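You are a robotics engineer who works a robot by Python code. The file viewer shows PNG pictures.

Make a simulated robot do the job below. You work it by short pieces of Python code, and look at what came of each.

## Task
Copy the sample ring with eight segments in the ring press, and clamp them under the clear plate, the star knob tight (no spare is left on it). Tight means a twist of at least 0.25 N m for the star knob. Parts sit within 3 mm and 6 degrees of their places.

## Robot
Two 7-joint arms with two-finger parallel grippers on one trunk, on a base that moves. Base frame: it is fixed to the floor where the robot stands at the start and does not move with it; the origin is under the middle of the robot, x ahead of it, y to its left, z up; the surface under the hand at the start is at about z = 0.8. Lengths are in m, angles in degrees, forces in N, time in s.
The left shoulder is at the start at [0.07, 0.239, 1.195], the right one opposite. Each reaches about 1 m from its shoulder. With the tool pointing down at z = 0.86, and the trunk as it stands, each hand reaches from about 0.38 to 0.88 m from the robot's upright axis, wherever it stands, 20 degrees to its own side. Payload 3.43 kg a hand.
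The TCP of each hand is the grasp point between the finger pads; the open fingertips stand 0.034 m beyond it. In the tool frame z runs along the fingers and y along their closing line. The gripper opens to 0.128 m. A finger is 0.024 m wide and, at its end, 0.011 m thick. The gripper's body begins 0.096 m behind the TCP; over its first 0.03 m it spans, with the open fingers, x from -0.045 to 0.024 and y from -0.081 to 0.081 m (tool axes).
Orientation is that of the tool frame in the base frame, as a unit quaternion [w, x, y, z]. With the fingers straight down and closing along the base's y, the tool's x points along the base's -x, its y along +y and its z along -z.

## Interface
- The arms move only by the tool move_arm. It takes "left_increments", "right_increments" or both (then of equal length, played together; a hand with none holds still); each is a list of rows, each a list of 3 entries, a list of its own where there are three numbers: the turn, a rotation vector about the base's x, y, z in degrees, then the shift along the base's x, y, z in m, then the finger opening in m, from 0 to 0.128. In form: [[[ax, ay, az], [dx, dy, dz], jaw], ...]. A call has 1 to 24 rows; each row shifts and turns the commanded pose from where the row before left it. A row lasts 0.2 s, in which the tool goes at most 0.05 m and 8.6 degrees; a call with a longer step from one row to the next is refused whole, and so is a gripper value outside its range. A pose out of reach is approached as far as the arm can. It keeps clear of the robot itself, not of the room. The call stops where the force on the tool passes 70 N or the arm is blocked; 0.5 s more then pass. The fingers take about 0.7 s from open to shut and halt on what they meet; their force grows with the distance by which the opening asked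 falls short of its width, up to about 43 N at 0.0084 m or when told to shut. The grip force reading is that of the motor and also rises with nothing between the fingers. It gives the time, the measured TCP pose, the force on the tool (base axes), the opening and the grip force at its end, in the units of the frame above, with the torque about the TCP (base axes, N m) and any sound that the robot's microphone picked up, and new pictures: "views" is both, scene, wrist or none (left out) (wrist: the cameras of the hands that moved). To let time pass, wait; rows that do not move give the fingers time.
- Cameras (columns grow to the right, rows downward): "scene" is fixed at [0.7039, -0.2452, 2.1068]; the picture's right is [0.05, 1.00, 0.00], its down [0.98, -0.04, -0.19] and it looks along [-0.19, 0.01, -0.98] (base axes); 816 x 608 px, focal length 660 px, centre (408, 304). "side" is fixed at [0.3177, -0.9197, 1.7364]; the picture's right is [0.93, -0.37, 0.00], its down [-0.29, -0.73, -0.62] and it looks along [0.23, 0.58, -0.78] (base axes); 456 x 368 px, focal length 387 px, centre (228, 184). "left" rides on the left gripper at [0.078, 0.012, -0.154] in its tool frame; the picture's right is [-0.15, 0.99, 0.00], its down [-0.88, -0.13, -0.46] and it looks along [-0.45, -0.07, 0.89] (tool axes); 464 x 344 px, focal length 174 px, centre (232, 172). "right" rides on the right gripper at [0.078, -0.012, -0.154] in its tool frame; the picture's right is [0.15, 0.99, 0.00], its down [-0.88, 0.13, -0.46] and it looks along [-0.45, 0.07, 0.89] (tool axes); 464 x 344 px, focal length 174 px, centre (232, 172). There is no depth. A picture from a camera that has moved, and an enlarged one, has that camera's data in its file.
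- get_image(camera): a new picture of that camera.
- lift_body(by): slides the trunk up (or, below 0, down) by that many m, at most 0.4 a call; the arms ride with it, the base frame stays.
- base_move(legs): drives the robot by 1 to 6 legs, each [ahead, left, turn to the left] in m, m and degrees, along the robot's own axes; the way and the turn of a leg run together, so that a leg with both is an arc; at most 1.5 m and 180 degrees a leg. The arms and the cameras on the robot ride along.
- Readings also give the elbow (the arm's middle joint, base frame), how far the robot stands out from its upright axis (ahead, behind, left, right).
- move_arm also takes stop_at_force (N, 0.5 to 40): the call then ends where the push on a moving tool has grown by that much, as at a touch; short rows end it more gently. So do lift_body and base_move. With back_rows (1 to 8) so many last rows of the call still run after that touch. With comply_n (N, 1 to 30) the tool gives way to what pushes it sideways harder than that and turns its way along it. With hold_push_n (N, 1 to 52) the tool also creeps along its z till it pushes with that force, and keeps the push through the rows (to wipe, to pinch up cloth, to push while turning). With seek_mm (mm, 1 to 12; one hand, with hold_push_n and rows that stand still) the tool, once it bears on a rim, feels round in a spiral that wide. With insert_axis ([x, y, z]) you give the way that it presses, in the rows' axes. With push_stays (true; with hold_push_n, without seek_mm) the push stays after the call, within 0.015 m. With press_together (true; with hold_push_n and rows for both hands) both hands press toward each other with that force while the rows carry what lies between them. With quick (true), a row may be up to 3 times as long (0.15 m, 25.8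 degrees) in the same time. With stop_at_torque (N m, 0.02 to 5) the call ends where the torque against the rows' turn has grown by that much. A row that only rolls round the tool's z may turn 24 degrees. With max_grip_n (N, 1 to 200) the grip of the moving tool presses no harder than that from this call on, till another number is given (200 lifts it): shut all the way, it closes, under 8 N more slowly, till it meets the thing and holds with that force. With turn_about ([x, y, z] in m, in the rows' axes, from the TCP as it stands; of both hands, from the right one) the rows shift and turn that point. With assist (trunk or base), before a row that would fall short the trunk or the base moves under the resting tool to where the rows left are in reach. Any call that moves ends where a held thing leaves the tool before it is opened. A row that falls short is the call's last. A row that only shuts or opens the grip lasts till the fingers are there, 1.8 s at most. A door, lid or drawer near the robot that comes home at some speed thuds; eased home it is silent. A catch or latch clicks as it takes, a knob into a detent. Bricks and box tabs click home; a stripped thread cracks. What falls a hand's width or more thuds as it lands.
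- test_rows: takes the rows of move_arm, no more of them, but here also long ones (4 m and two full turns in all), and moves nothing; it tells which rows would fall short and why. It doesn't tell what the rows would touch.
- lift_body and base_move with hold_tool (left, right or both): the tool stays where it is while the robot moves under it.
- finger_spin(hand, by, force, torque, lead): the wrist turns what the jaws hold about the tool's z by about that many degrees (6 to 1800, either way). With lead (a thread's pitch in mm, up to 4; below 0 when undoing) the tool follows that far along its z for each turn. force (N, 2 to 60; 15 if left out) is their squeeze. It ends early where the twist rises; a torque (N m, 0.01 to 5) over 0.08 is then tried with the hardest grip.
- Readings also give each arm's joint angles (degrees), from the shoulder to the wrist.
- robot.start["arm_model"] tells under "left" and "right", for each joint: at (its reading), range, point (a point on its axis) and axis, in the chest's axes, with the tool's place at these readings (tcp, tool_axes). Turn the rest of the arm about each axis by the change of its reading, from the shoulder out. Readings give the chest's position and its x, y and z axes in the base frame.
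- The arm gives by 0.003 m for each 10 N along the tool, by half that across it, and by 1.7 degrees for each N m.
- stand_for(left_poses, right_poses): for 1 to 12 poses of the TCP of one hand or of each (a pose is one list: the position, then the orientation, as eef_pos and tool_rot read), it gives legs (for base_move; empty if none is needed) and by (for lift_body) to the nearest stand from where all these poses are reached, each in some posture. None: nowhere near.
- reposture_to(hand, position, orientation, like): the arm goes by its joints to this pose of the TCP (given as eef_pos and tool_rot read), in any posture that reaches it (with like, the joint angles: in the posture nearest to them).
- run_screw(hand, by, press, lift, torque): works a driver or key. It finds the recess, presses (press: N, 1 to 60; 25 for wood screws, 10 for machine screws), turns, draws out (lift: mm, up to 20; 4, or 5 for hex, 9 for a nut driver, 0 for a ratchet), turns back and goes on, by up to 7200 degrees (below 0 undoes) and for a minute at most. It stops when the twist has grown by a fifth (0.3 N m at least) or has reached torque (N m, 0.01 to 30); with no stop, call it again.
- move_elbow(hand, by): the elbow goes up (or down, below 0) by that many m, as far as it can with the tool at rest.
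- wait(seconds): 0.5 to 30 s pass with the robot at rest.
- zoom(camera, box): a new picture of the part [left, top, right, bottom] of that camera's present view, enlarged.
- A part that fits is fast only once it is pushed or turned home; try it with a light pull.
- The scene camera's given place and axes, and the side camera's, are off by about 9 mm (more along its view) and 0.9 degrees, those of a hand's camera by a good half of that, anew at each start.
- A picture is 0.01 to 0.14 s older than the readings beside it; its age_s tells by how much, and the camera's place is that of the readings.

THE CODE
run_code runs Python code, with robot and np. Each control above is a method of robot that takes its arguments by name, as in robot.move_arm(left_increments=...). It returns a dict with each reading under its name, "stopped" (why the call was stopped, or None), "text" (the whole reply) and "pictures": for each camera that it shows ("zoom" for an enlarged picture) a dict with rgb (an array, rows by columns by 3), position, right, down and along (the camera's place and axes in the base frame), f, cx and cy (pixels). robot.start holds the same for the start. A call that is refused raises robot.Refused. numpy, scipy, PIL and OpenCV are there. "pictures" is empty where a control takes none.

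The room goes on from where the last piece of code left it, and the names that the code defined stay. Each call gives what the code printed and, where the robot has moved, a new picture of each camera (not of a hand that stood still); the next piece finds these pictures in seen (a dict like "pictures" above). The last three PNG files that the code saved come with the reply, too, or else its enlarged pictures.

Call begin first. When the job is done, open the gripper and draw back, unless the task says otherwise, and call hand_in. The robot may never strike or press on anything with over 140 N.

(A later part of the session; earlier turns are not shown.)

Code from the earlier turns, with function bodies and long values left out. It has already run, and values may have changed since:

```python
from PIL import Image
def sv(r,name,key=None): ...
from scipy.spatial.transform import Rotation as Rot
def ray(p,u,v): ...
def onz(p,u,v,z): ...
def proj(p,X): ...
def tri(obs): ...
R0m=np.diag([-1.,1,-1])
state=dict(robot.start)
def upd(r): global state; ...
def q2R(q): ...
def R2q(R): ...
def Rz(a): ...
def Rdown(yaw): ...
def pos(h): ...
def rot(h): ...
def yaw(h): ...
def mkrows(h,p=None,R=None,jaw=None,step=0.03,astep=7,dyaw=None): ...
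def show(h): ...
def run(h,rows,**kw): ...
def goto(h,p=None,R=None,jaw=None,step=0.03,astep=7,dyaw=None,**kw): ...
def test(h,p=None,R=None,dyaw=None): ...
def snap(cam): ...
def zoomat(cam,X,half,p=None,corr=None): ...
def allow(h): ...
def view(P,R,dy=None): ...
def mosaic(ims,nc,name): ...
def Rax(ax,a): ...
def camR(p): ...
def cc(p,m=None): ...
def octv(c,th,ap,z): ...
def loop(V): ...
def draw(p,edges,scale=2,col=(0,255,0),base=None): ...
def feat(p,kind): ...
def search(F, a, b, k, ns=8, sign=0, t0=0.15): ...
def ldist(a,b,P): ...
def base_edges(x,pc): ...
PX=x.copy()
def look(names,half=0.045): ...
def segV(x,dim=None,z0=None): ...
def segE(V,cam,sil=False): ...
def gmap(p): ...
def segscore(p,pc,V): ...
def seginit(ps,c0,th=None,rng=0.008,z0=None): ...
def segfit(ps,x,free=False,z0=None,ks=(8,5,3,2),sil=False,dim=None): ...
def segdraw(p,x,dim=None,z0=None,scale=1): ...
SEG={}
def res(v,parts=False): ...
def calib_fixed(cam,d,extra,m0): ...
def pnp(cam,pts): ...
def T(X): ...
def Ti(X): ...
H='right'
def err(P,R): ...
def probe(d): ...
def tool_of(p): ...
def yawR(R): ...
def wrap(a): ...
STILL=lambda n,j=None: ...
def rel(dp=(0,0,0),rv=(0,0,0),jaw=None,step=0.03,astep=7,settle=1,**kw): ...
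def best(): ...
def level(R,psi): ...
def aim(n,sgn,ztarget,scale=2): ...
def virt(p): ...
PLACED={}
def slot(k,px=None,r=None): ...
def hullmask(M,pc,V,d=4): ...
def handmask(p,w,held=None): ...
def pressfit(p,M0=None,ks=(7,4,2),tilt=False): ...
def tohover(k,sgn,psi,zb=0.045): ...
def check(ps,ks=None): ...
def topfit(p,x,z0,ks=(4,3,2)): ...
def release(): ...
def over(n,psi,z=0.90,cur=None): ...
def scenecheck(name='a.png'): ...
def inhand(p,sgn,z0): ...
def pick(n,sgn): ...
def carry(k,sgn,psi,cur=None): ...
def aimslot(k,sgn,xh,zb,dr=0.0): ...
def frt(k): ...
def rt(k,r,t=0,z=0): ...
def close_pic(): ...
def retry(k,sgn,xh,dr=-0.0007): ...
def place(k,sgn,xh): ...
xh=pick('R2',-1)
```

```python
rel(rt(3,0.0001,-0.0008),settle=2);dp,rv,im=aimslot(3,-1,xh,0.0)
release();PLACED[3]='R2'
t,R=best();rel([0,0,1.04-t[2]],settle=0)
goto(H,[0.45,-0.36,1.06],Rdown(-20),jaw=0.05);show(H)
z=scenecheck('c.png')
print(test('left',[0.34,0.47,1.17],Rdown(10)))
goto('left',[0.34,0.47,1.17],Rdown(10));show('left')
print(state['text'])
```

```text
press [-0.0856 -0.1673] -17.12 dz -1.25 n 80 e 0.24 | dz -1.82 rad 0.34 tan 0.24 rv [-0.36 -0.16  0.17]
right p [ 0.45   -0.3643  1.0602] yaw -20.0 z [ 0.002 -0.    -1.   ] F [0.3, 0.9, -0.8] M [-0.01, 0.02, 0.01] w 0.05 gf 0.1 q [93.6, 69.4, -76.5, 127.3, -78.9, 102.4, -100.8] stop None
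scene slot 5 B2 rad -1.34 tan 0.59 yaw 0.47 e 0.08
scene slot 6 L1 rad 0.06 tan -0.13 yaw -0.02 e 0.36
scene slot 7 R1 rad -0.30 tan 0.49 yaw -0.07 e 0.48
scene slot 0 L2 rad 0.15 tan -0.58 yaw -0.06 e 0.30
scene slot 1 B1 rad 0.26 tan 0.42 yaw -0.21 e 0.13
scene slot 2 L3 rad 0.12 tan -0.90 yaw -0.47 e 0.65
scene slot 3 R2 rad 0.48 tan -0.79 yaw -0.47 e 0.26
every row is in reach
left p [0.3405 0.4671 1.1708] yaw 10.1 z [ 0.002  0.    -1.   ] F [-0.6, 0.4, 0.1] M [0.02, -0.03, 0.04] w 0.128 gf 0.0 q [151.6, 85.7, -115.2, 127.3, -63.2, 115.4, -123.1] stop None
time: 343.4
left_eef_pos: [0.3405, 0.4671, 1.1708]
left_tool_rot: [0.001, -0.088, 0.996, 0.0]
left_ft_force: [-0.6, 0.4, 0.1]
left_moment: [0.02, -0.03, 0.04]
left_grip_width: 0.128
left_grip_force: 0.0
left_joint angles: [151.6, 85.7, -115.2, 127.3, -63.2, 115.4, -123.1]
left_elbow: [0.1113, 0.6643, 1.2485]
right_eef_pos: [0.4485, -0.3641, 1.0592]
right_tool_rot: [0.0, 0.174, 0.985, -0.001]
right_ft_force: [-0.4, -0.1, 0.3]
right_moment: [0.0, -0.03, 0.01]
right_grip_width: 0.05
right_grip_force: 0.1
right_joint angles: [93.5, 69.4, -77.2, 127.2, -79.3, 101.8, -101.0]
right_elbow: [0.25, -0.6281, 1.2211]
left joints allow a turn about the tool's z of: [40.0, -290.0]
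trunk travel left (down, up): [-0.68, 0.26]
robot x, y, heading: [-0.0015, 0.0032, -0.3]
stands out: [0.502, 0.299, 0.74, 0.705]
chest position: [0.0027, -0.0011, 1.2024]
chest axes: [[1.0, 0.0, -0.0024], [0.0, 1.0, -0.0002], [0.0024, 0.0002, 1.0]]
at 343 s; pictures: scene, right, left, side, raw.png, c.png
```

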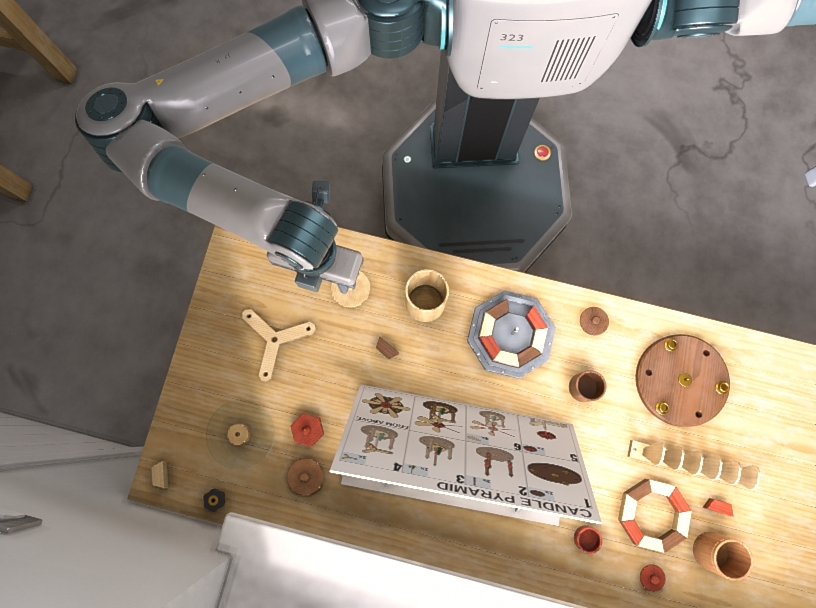

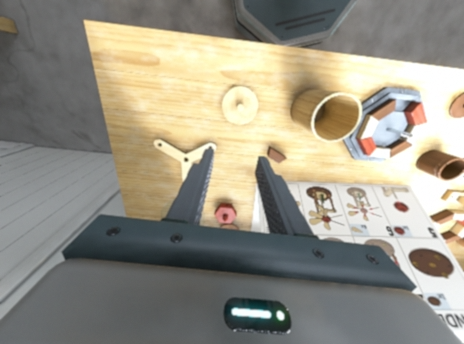

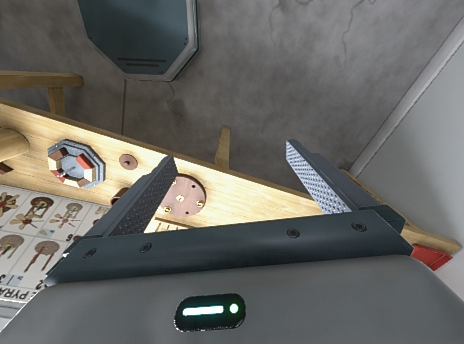

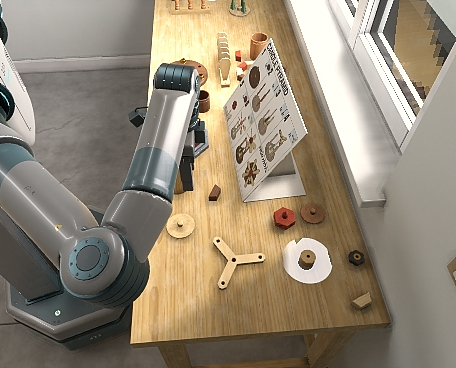

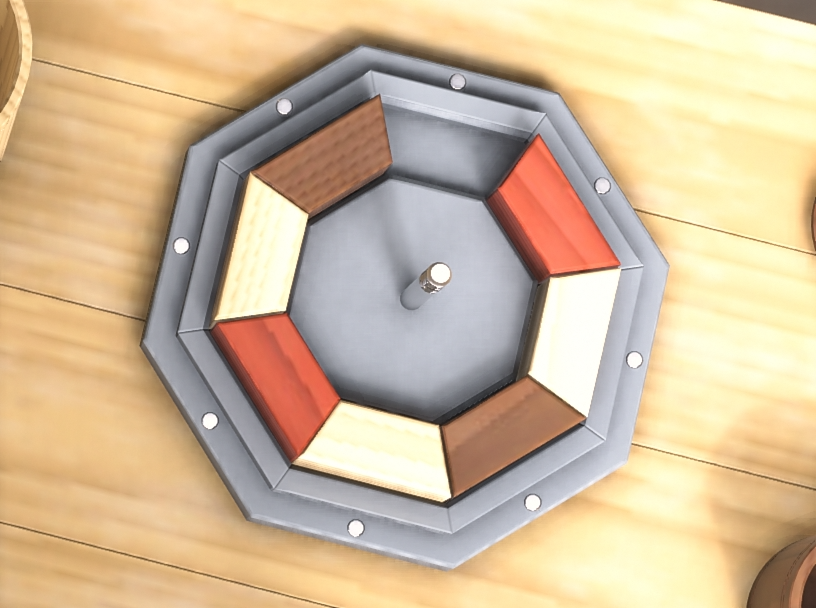

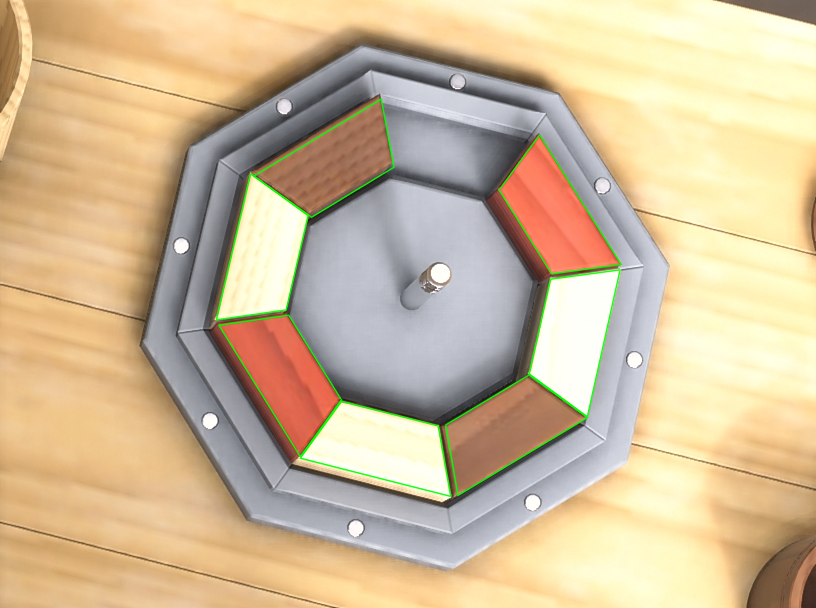

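```python
pl=seen['left']
print('legs',[T(onz(pl,u,v,0.0)) for u,v in[(226,127),(80,80)]],'base corners',[T(onz(pl,u,v,0.2)) for u,v in[(123,72),(172,76),(196,45)]])
r=upd(robot.base_move(legs=[[0,0,-16.9],[0.07,-0.12,0]]));print(r['text'])
```

```text
legs [array([0.4103, 0.5783, 0.    ]), array([ 0.4304, -0.4456,  0.    ])] base corners [array([ 0.2618, -0.0701,  0.2   ]), array([0.1923, 0.1927, 0.2   ]), array([0.0083, 0.2871, 0.2   ])]
time: 346.1
left_eef_pos: [0.4934, 0.2139, 1.1708]
left_tool_rot: [0.001, 0.059, 0.998, 0.002]
left_ft_force: [0.1, -0.6, 0.0]
left_moment: [0.01, 0.0, 0.0]
left_grip_width: 0.128
left_grip_force: 0.1
left_joint angles: [151.5, 85.7, -115.1, 127.3, -63.2, 115.5, -123.1]
left_elbow: [0.3331, 0.4678, 1.2506]
right_eef_pos: [0.357, -0.6146, 1.0584]
right_tool_rot: [0.001, 0.316, 0.949, 0.0]
right_ft_force: [-0.6, 0.7, 0.4]
right_moment: [-0.02, 0.01, 0.02]
right_grip_width: 0.05
right_grip_force: 0.0
right_joint angles: [93.4, 69.4, -77.2, 127.2, -79.3, 101.8, -101.0]
right_elbow: [0.0896, -0.8087, 1.222]
trunk travel left (down, up): [-0.682, 0.258]
robot x, y, heading: [0.0307, -0.13, -17.0]
stands out: [0.503, 0.299, 0.739, 0.706]
chest position: [0.034, -0.135, 1.2024]
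chest axes: [[0.9568, -0.2908, -0.003], [0.2908, 0.9568, 0.0007], [0.0027, -0.0015, 1.0]]
at 346 s; pictures: scene, right, left, side
```

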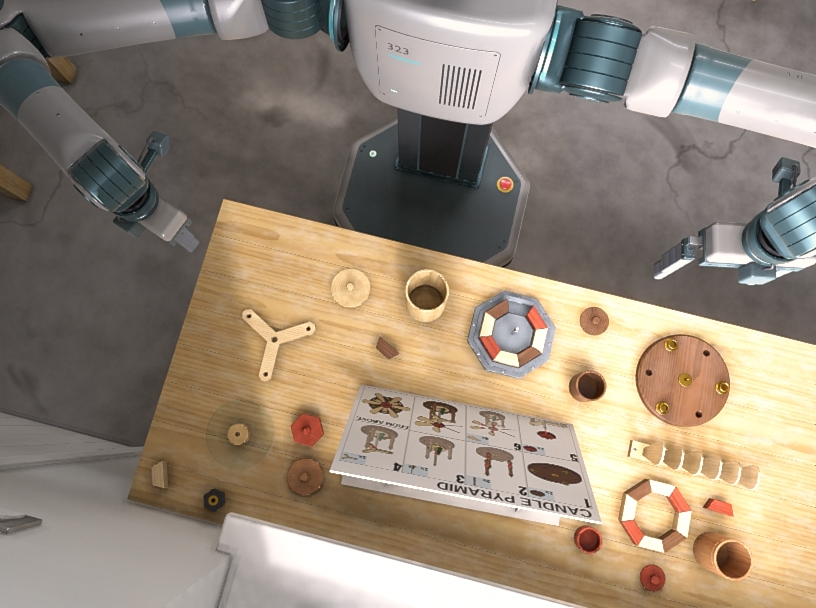

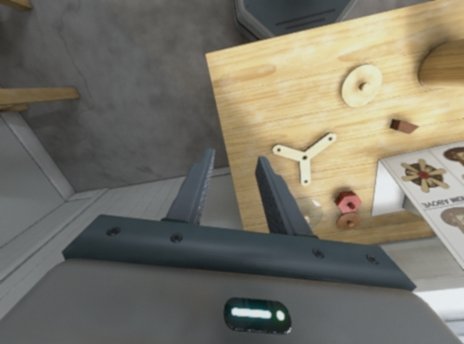

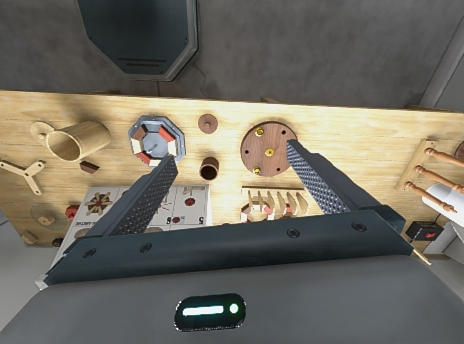

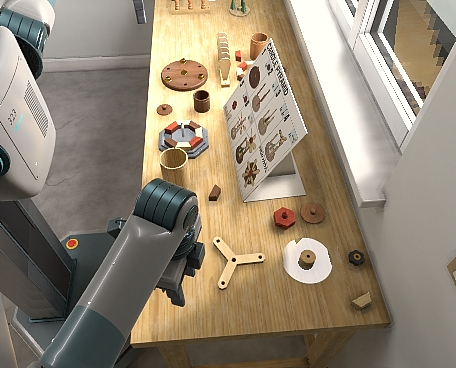

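```python
goto('left',[0.50,0.33,1.15]);show('left')
def Rt(psi,tau): return Rz(psi)@Rax([0,1,0],-tau)@R0m
def tipgrasp(c,ztip,R,along=0.0):
    f=R[:,2].copy();f[2]=0;f/=max(np.linalg.norm(f),1e-9)
    return np.r_[c[:2],ztip]+f*along-0.034*R[:,2]
def test2(wps):
    rows=[];p0=pos(H);R_=rot(H)
    for P,R in wps:
        dp=np.array(P)-p0;rv=Rot.from_matrix(R@R_.T).as_rotvec(degrees=True)
        n=max(1,int(np.ceil(max(np.linalg.norm(dp)/0.1,np.linalg.norm(rv)/20))));rows+=[[(rv/n).tolist(),(dp/n).tolist(),0.05]]*n;p0=np.array(P);R_=R
    return len(rows),robot.test_rows(right_increments=rows)['text']
for tau in(20,25,30,35):
    R=Rt(4.5,tau);G=tipgrasp(SEG['L4'],0.811,R,0.003)
    print(tau,G,T(G),test2([([0.58,-0.62,1.0],Rt(-20,10)),(G-0.08*R[:,2],R),(G,R)]))
R=Rt(-17.2,30);KN=np.array([0.8105,-0.6122,0.823]);G=tipgrasp(KN,0.811,R,0.003)
print('knob',test2([([0.62,-0.56,1.0],Rt(-17,10)),(G-0.08*R[:,2],R),(G,R)]))
PL=np.array([0.6917,-0.5656,0.827])
print('plate',test2([([0.69,-0.566,0.98],Rt(-17,0)),([0.69,-0.566,0.84],Rt(-17,0))]))
```

```text
>> left hand out of reach, approached as far as the arm can: row 1 (row 1: joint 1, 6 at its end (1 is at the shoulder); short by 0.019 m and 0.0 degrees)
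left p [0.4942 0.226  1.1685] yaw -6.7 z [ 0.     0.002 -1.   ] F [-0.2, -0.7, 0.7] M [-0.04, 0.01, 0.0] w 0.128 gf 0.1 q [161.2, 87.2, -125.5, 126.9, -64.7, 115.9, -125.2] stop None
20 [ 0.7504 -0.7174  0.8429] [ 0.9291 -0.4633  0.8429] (6, 'right hand would fall short: row 5, 6 (row 5: joint 7 at its end (1 is at the shoulder); short by 0.026 m and 4.0 degrees; another posture of the arm reaches the last pose; with assist the robot looks for a place from which the rows are in reach)')
25 [ 0.7477 -0.7176  0.8418] [ 0.9265 -0.4643  0.8418] (6, 'right hand would fall short: row 5, 6 (row 5: joint 7 at its end (1 is at the shoulder); short by 0.016 m and 3.0 degrees; another posture of the arm reaches the last pose; with assist the robot looks for a place from which the rows are in reach)')
30 [ 0.7451 -0.7178  0.8404] [ 0.9241 -0.4653  0.8404] (6, 'right hand would fall short: row 6 (row 6: joint 7 at its end (1 is at the shoulder); short by 0.081 m and 1.0 degrees; another posture of the arm reaches the last pose; with assist the robot looks for a place from which the rows are in reach)')
35 [ 0.7426 -0.718   0.8389] [ 0.9217 -0.4662  0.8389] (6, 'right hand would fall short: row 6 (row 6: joint 7 at its end (1 is at the shoulder); short by 0.056 m and 0.0 degrees; another posture of the arm reaches the last pose; with assist the robot looks for a place from which the rows are in reach)')
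knob (6, 'every row is in reach')
plate (6, 'every row is in reach')
at 347 s; pictures: scene, left, side
```

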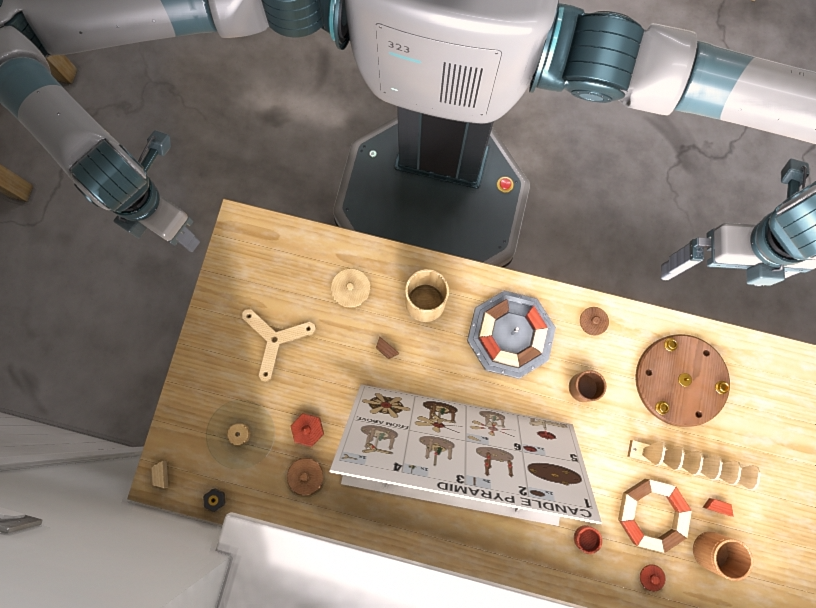

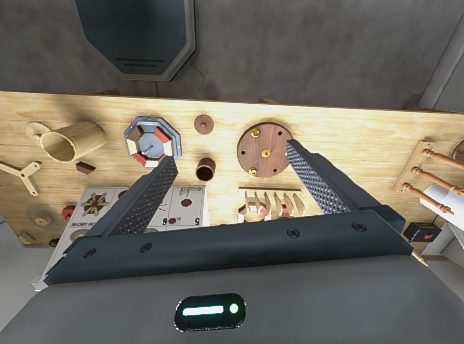

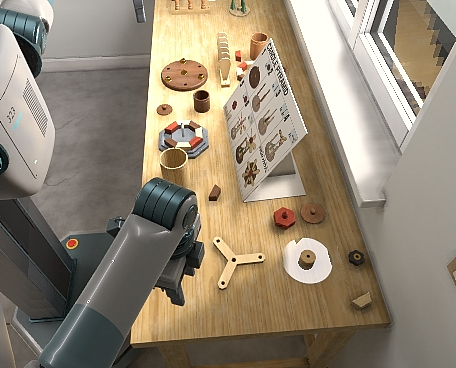

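```python
print(test('left',[0.55,0.26,1.10]))
goto('left',[0.55,0.26,1.10]);show('left')
print(test('left',[0.56,0.36,1.10]))
goto('left',[0.56,0.36,1.10]);show('left')
for psi in(0,-4,-8,-12):
    R=Rt(psi,30);G=tipgrasp(SEG['L4'],0.811,R,0.003)
    print(psi,test2([([0.58,-0.62,1.0],Rt(-20,10)),(G-0.08*R[:,2],R),(G,R)]))
R=Rt(-175.5,-30);G=tipgrasp(SEG['L4'],0.811,R,0.003)
print(test2([([0.5,-0.62,1.0],Rt(-100,0)),([0.58,-0.66,1.0],Rt(-175.5,0)),(G-0.08*R[:,2],R),(G,R)]))
```

```text
every row is in reach
left p [0.5512 0.26   1.0997] yaw -6.7 z [ 0.     0.002 -1.   ] F [0.1, -0.5, -0.8] M [0.01, 0.03, 0.0] w 0.128 gf 0.1 q [152.3, 91.0, -129.0, 120.7, -78.6, 110.3, -137.7] stop None
every row is in reach
left p [0.5586 0.3607 1.0989] yaw -6.7 z [ 0.002  0.002 -1.   ] F [-0.8, 0.7, 0.5] M [0.0, -0.04, 0.0] w 0.128 gf 0.0 q [130.3, 97.4, -104.3, 109.9, -85.7, 115.6, -155.7] stop None
0 (6, 'right hand would fall short: row 6 (row 6: joint 7 at its end (1 is at the shoulder); short by 0.009 m and 0.0 degrees; another posture of the arm reaches the last pose; with assist the robot looks for a place from which the rows are in reach)')
-4 (6, 'every row is in reach')
-8 (6, 'every row is in reach')
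-12 (6, 'every row is in reach')
(11, 'every row is in reach')
at 350 s; pictures: scene, left, side
```

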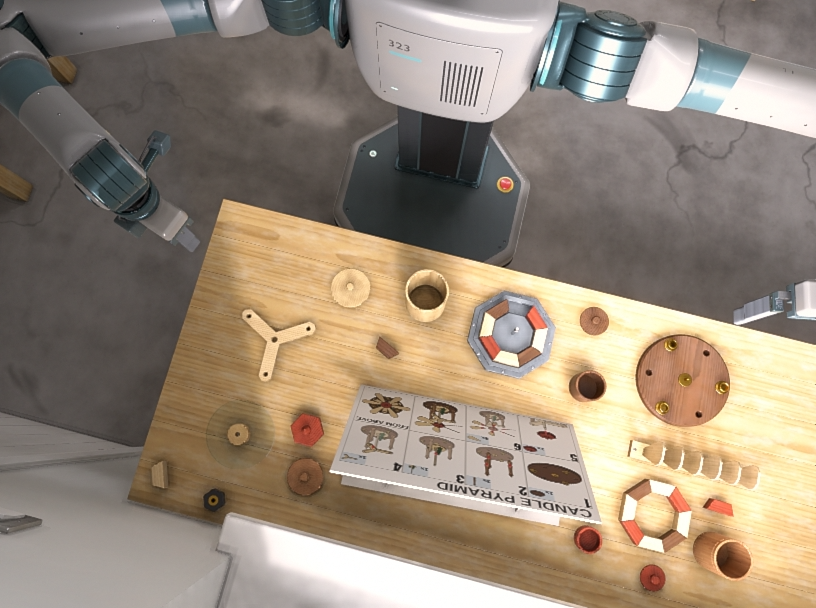

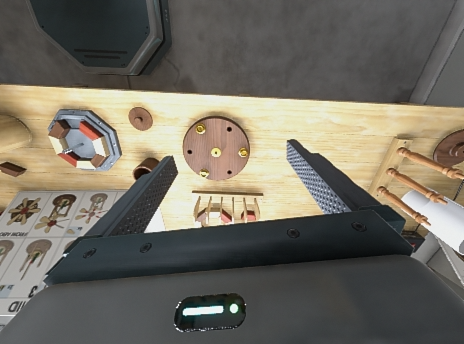

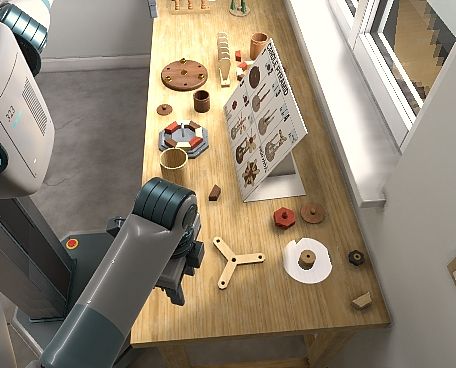

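```python
def gotob(P,R,**kw):
    t,Rc=best();return rel(np.array(P)-t,Rot.from_matrix(R@Rc.T).as_rotvec(degrees=True),**kw)
RG=Rt(-5,30);G=tipgrasp(SEG['L4'],0.811,RG,0.003)
gotob([0.58,-0.64,1.0],Rt(-20,12),jaw=0.048);show(H)
gotob(G-0.08*RG[:,2],RG,step=0.02,settle=3,stop_at_force=8);show(H)
p=zoomat(H,np.r_[SEG['L4'][:2],0.82],0.045,None,cc)
x0=seginit([p],SEG['L4'],th=[SEG['L4'][2]],rng=0.0064);x,_,e=segfit([p],x0);print(x,SEG['L4'],e)
Image.fromarray(segdraw(p,x,scale=2)).save('a.png')
```

```text
right p [ 0.5787 -0.64    0.9993] yaw -19.9 z [ 0.197 -0.073 -0.978] F [-1.2, -0.1, 0.0] M [-0.01, -0.03, 0.0] w 0.0481 gf 0.2 q [83.6, 49.9, -77.8, 98.1, -102.5, 90.2, -129.9] stop None
right p [ 0.7041 -0.7134  0.9104] yaw -5.1 z [ 0.495 -0.043 -0.868] F [0.2, 0.9, -0.9] M [-0.01, 0.02, -0.02] w 0.0481 gf 0.0 q [74.0, 45.1, -77.0, 75.4, -111.0, 60.2, -160.0] stop None
[ 0.7577 -0.7193 94.3722] [ 0.759  -0.7167 94.4717] 0.25249649319361994
at 361 s; pictures: scene, right, side, a.png
```

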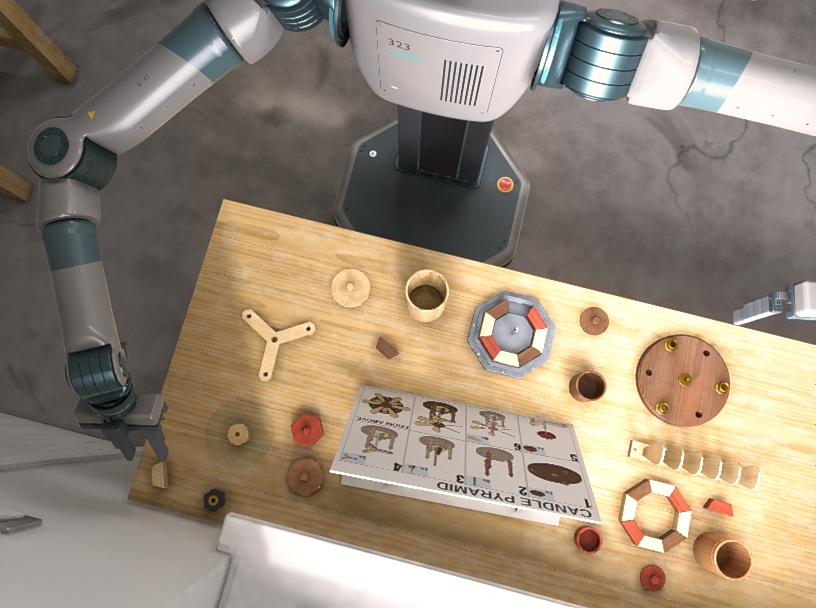

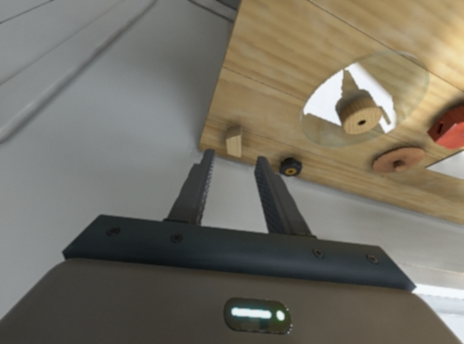

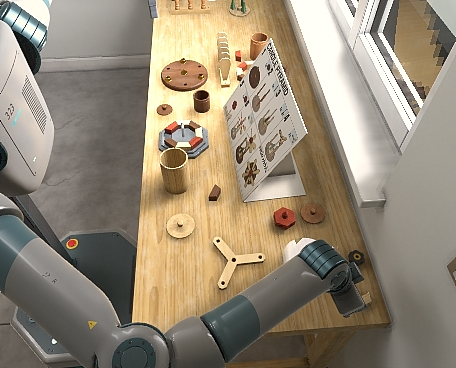

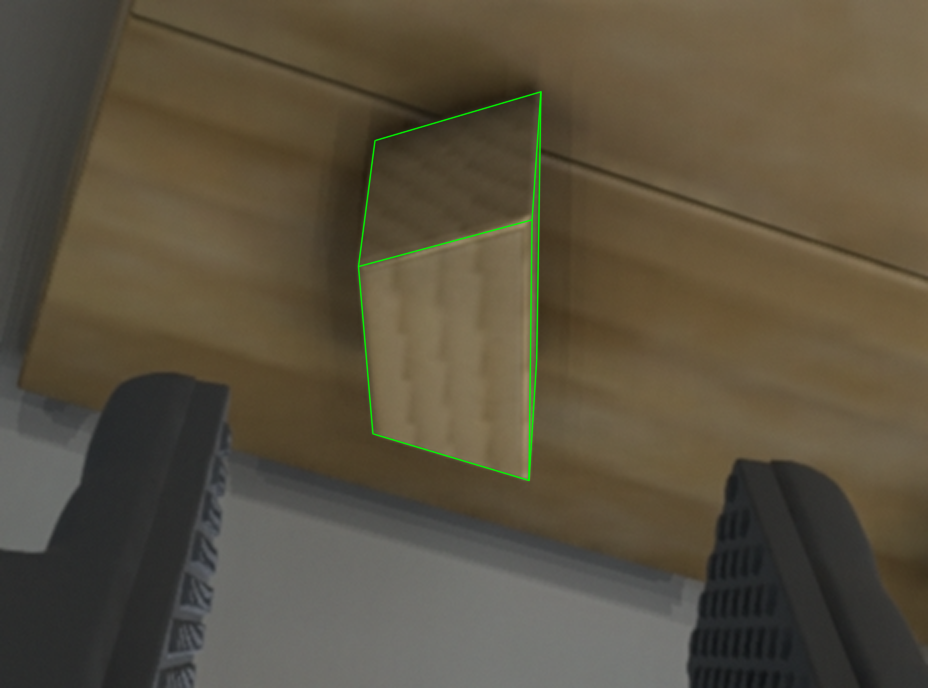

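```python
SEG['L4']=x;G=tipgrasp(x,0.812,RG,0.003)
r=gotob(G,RG,step=0.008,settle=2,stop_at_force=5);show(H)
assert not r['stopped']
i1=close_pic()
rel(jaw=0.0,settle=3,max_grip_n=22);show(H);tg=best()[0]
assert 0.019<state[H+'_grip_width']<0.023
rel([-0.02,0,0.04],step=0.01,settle=2);show(H)
mosaic([i1,close_pic()],2,'a.png')
```

```text
right p [ 0.7437 -0.7186  0.8421] yaw -5.0 z [ 0.501 -0.043 -0.865] F [-0.5, -0.4, -0.7] M [0.01, -0.01, -0.01] w 0.0481 gf 0.1 q [70.2, 37.1, -77.3, 59.8, -110.0, 52.8, -167.6] stop None
right p [ 0.7441 -0.7181  0.8422] yaw -4.8 z [ 0.504 -0.044 -0.862] F [0.7, -1.0, -1.0] M [-0.02, 0.06, 0.0] w 0.0206 gf 20.7 q [70.2, 37.1, -77.4, 60.0, -110.3, 52.6, -167.4] stop None
right p [ 0.725  -0.7181  0.8817] yaw -4.8 z [ 0.504 -0.044 -0.862] F [-0.3, 0.7, 0.0] M [0.01, -0.01, 0.0] w 0.0206 gf 20.5 q [72.9, 41.8, -77.1, 69.0, -110.8, 57.3, -163.1] stop None
at 368 s; pictures: scene, right, side, a.png
```

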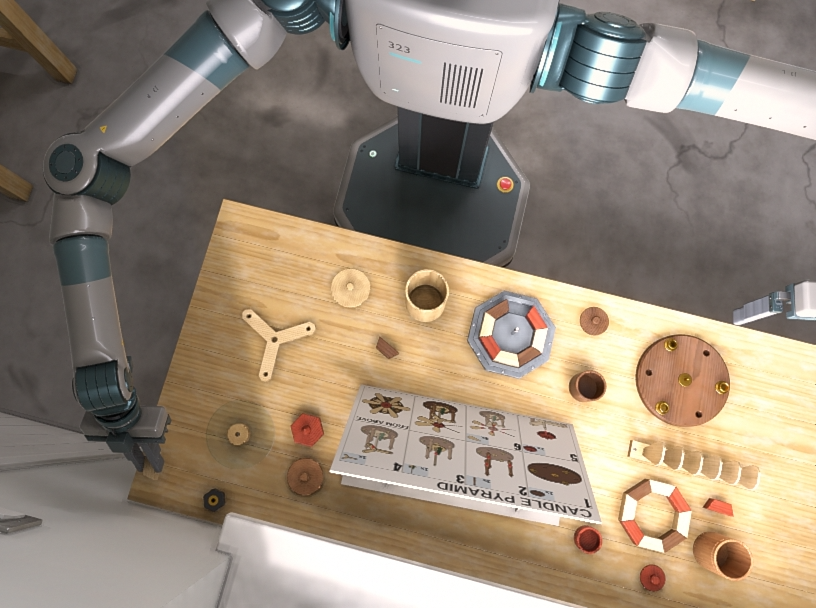

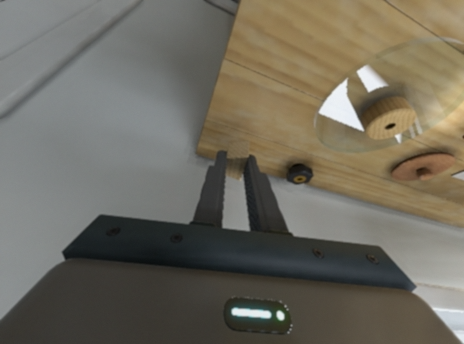

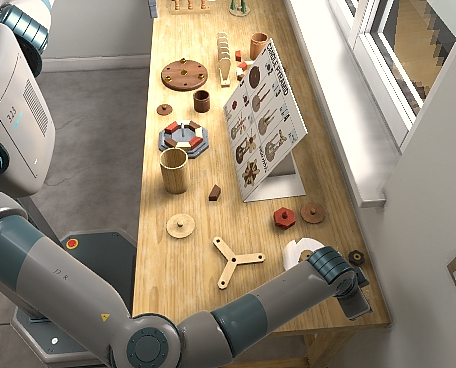

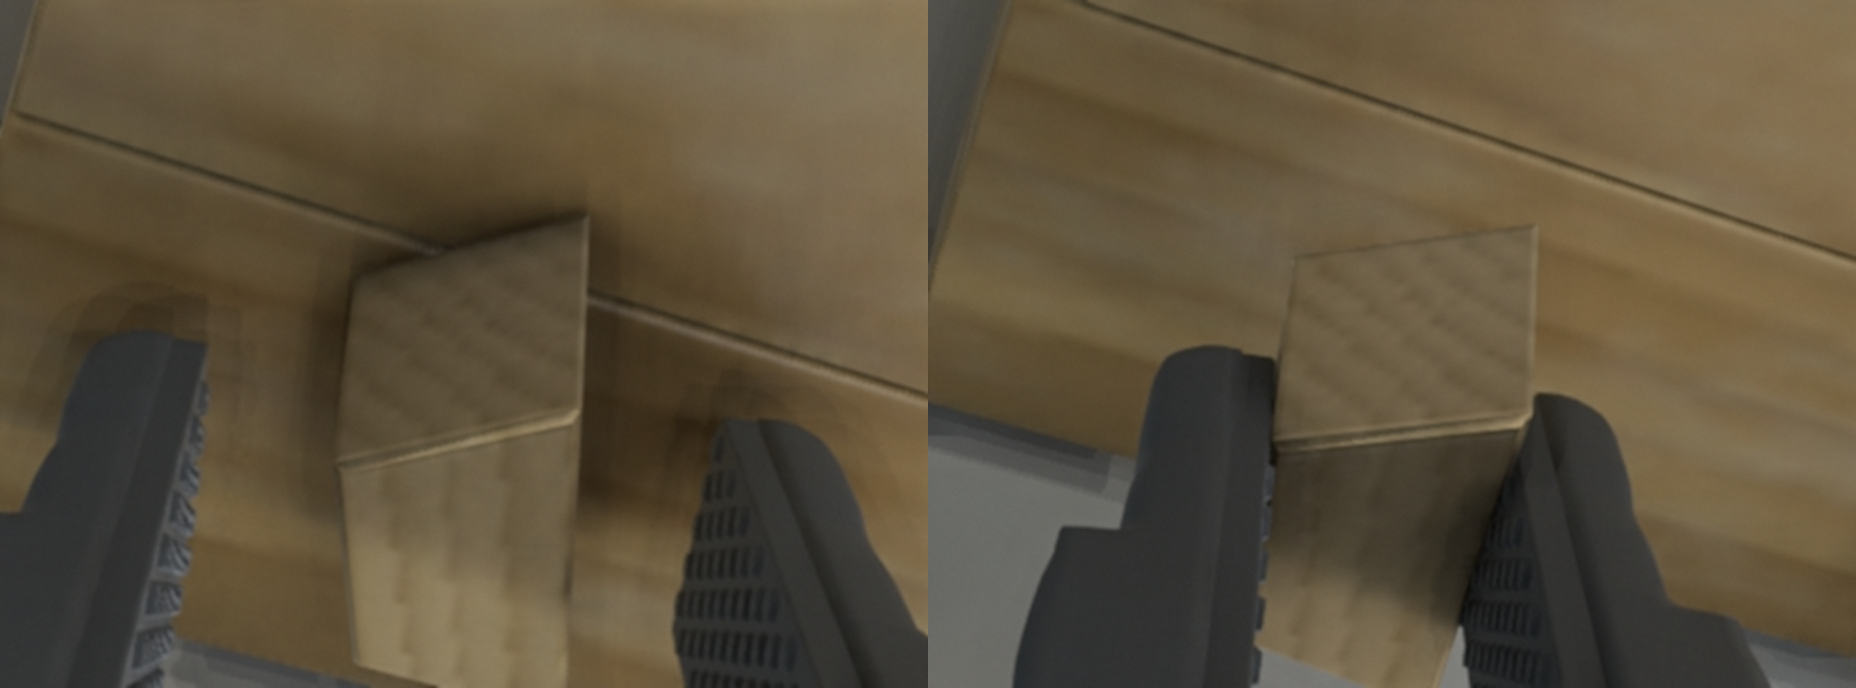

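```python
R2_=Rt(-25,30);c=np.array([0.575,-0.64]);G2=tipgrasp(c,0.812,R2_,0.003);G2[2]=tg[2]
print(test2([(G2+[0,0,0.05],R2_),(G2,R2_)]))
gotob(G2+[0,0,0.05],R2_,step=0.025,settle=2);show(H)
gotob(G2+[0,0,0.008],R2_,step=0.012,settle=2)
r=rel([0,0,-0.011],step=0.002,settle=1,stop_at_force=3);show(H)
rel(jaw=0.045,settle=3);rel(-0.05*R2_[:,2],step=0.015,settle=0);rel([0,0,0.06],settle=1)
gotob([0.575,-0.64,0.97],Rdown(-25));show(H)
SEG['L4']=np.array([0.575,-0.64,65.])
p=zoomat(H,np.r_[SEG['L4'][:2],0.82],0.045,None,cc)
x0=seginit([p],SEG['L4'],th=np.arange(59,72,3),rng=0.008);x,_,e=segfit([p],x0);print(x,e);SEG['L4']=x
Image.fromarray(segdraw(p,x,scale=2)).save('a.png')
```

```text
(3, 'every row is in reach')
right p [ 0.5622 -0.6352  0.8939] yaw -25.2 z [ 0.447 -0.209 -0.87 ] F [0.4, 0.5, 0.7] M [0.03, -0.03, 0.0] w 0.0206 gf 20.8 q [68.3, 55.2, -78.1, 113.1, -130.9, 76.9, -111.7] stop None
  STOPPED stopped in row 6 (right hand): the force on the tool changed by as much as was asked; the commanded pose now lies on the row's line, as far along as the tool got
right p [ 0.5621 -0.6349  0.8415] yaw -24.9 z [ 0.455 -0.213 -0.865] F [0.1, 0.9, 0.1] M [0.02, -0.02, -0.01] w 0.0206 gf 20.1 q [63.5, 54.2, -79.9, 110.8, -136.8, 72.7, -110.0] stop stopped in row 6 (right hand): the force on the tool changed by as much as was asked; the commanded pose now lies on the row's line, as far along as the tool got
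right p [ 0.5743 -0.6405  0.9696] yaw -24.8 z [-0.001 -0.004 -1.   ] F [-0.2, -0.8, -0.7] M [-0.02, -0.02, 0.03] w 0.0446 gf 0.0 q [80.3, 45.3, -74.2, 88.0, -97.4, 98.4, -130.8] stop None
[ 0.575  -0.6401 65.5711] 0.30855242884161993
at 379 s; pictures: scene, right, side, a.png
```

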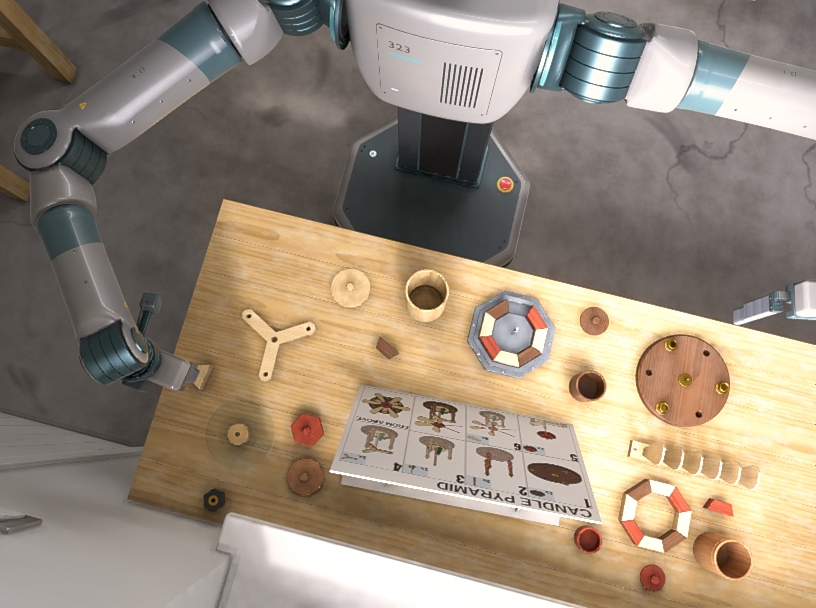

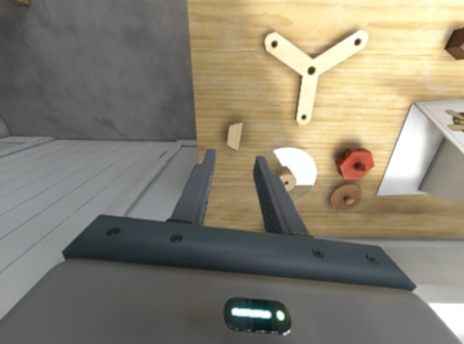

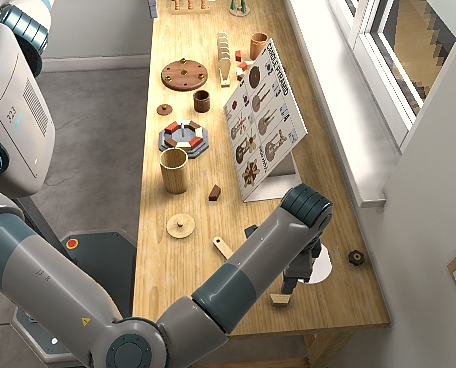

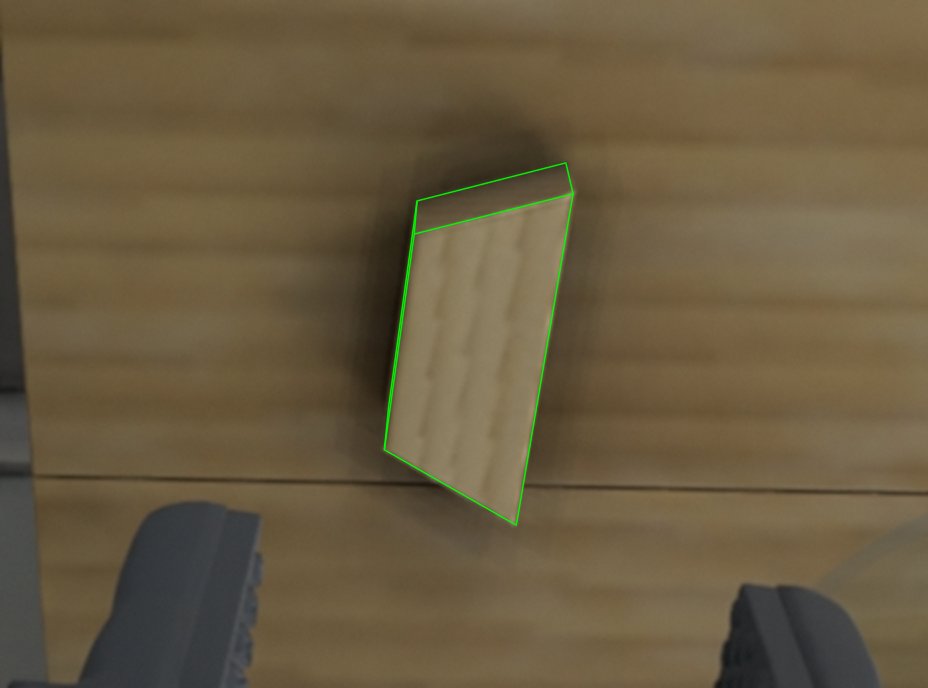

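```python
over('L4',-204.4)
xh=pick('L4',1)
s=slot(4)
print(test2([([0.575,-0.64,1.02],Rdown(-204.4)),([s[0],s[1],1.02],Rdown(-107.2)),([s[0],s[1],0.86],Rdown(-107.2))]))
```

```text
right p [ 0.5751 -0.6415  0.9029] yaw 155.3 z [-0.002  0.002 -1.   ] F [0.8, -0.1, -1.0] M [-0.01, 0.0, 0.0] w 0.0494 gf 0.1 q [74.8, 45.1, -75.6, 86.8, -100.8, 92.7, 47.9] stop None
aim L4 [ 0.5756 -0.6395 65.2642] e 0.48 dp [  1.1248   0.3728 -34.1072] rv [-0.113  -0.04   -0.1065]
aim L4 [ 0.5767 -0.6394 65.5635] e 0.49 dp [  0.0613  -0.8053 -21.6199] rv [-0.028   0.2376  0.206 ]
right p [ 0.5757 -0.6392  0.8443] yaw 155.3 z [-0.001 -0.004 -1.   ] F [1.0, -0.1, 0.1] M [-0.01, -0.02, 0.02] w 0.0209 gf 25.0 q [70.4, 44.0, -76.9, 84.6, -103.9, 87.8, 47.0] stop None
z 0.8456 0.8439736943837188 0.8444033087644724 0.8432445057060025
inhand [ -1.1035  -0.1    -90.     -44.5054] {(7, 4): 0.2, (1, 2): -0.5, (3, 0): -0.6}
(11, 'every row is in reach')
at 392 s; pictures: scene, right, side, a.png
```

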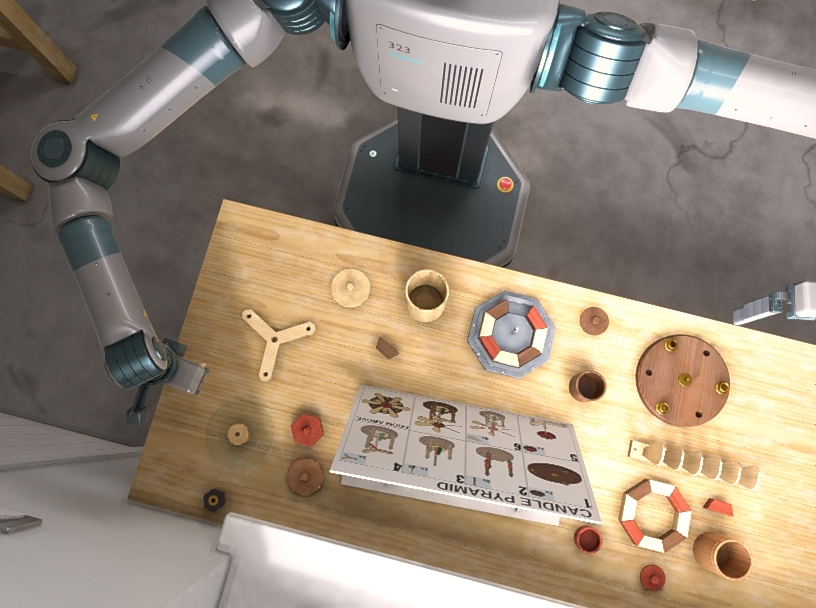

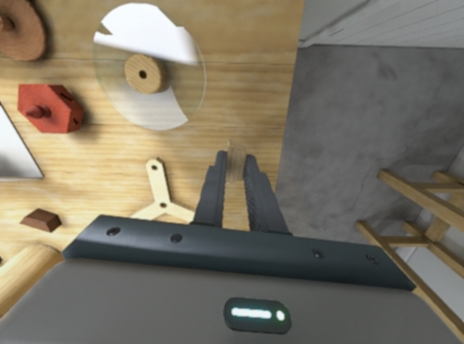

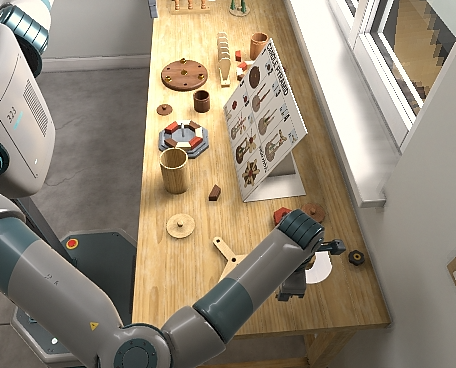

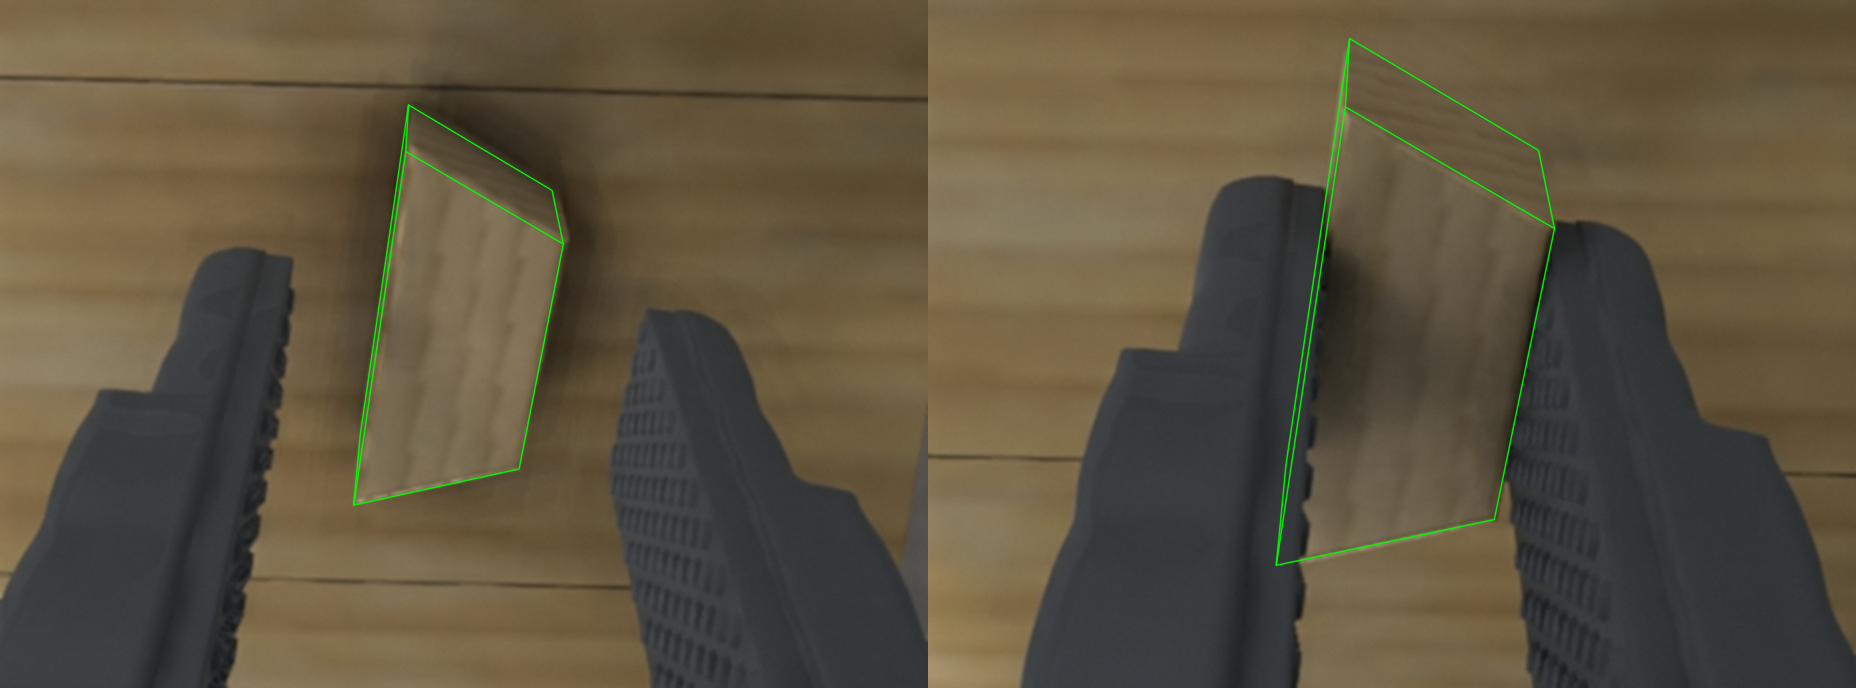

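```python
carry(4,1,-107.2,cur=-204.6)
p=zoomat(H,np.r_[PX[:2],0.815],0.10,None,cc)
x,n,e,im=pressfit(p,handmask(p,state[H+'_grip_width'],xh),ks=(14,8,4,2));print(x-np.r_[PX[:3],0],n,e)
Image.fromarray(im).save('a.png')
```

```text
right p [ 0.4772 -0.0107  0.9045] yaw -107.2 z [ 0.001 -0.004 -1.   ] F [0.4, 0.6, 0.2] M [0.04, -0.04, -0.01] w 0.0209 gf 25.5 q [82.5, -16.9, -93.1, 92.2, -97.4, 89.5, 19.7] stop None
[-0.0004  0.0003 -0.0098  0.0006] 87 0.2721799843860545
at 400 s; pictures: scene, right, side, a.png
```

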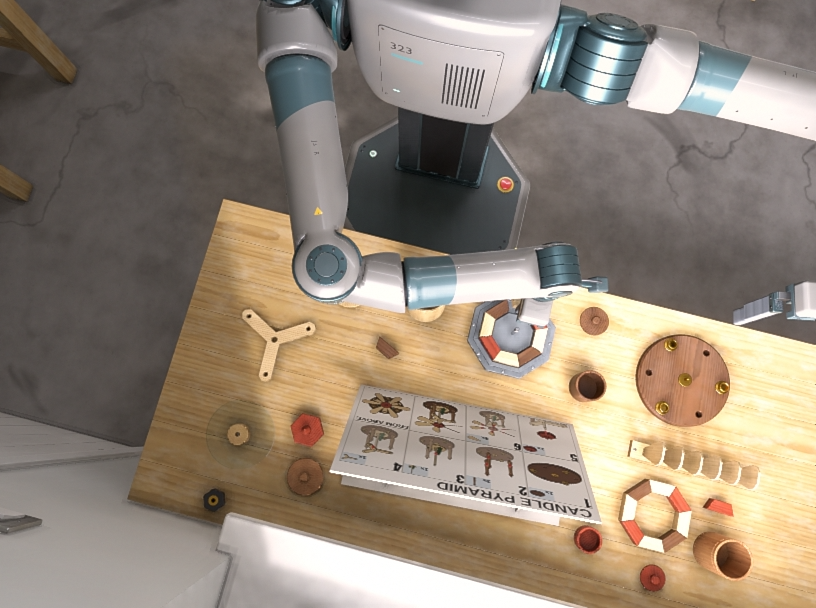

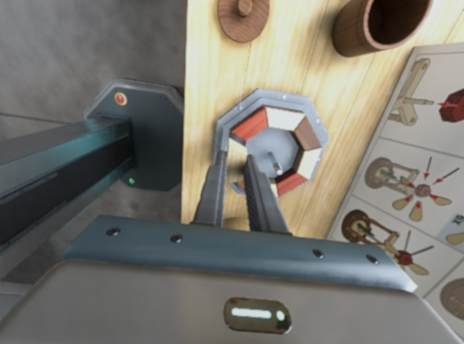

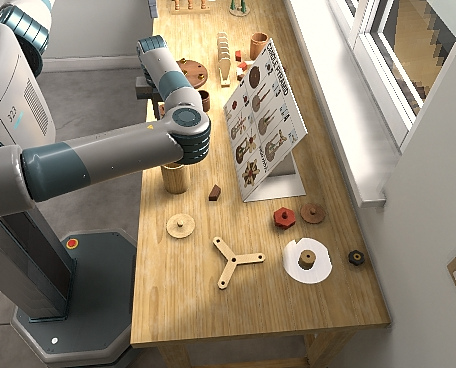

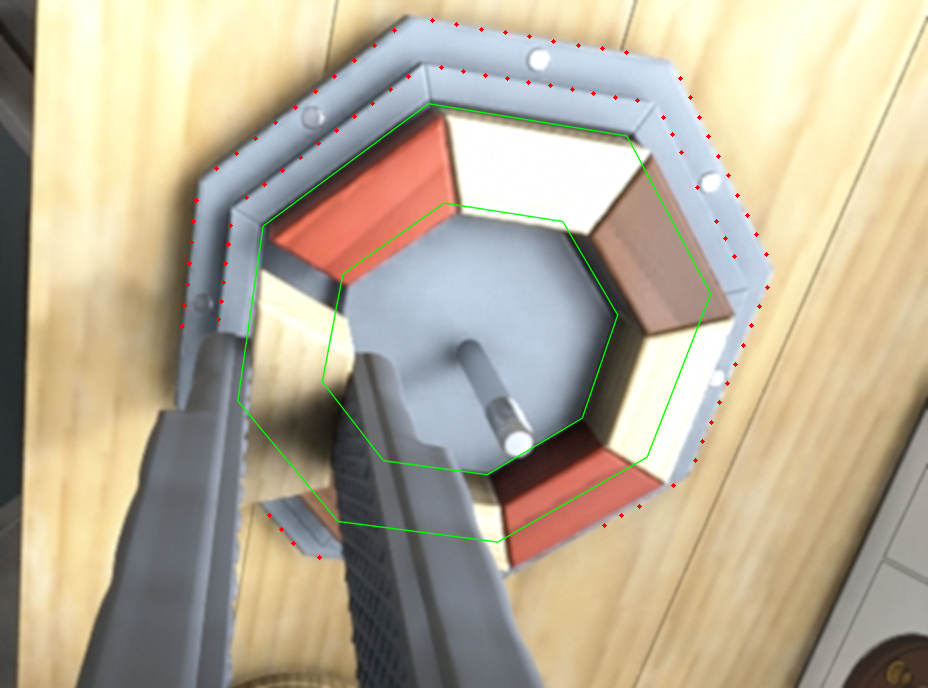

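```python
DT=-0.0002
dp=place(4,1,xh)
```

```text
press [-0.3656  0.3178] -17.17 dz 0.58 n 87 e 0.27 | dz -21.66 rad 0.69 tan 1.26 rv [ 0.27  0.12 -0.38]
press [0.0998 1.8975] -17.15 dz 0.17 n 78 e 0.28 | dz -1.67 rad 0.04 tan 0.82 rv [ 0.25  0.02 -0.41]
press [0.4409 1.2141] -17.12 dz -1.21 n 75 e 0.32 | dz -0.38 rad -2.82 tan -0.59 rv [-0.1  -0.04  0.03]
press [-0.0367  2.666 ] -17.14 dz -0.83 n 73 e 0.29 | dz -0.10 rad -0.58 tan 0.42 rv [-0.16  0.01  0.04]
F rad 0.0 tan -0.7 z -0.6 M [0.02, -0.02, 0.02]
  STOPPED stopped in row 7 (right hand): the force on the tool changed by as much as was asked; the commanded pose now lies on the row's line, as far along as the tool got
F rad 1.1 tan 0.2 z 0.3 M [0.01, 0.02, 0.0]
press [0.0662 0.2902] -17.17 dz 0.18 n 74 e 0.29 | dz -1.98 rad 0.89 tan -0.08 rv [-0.04 -0.11  0.1 ]
at 407 s; pictures: scene, right, side, b.png
```

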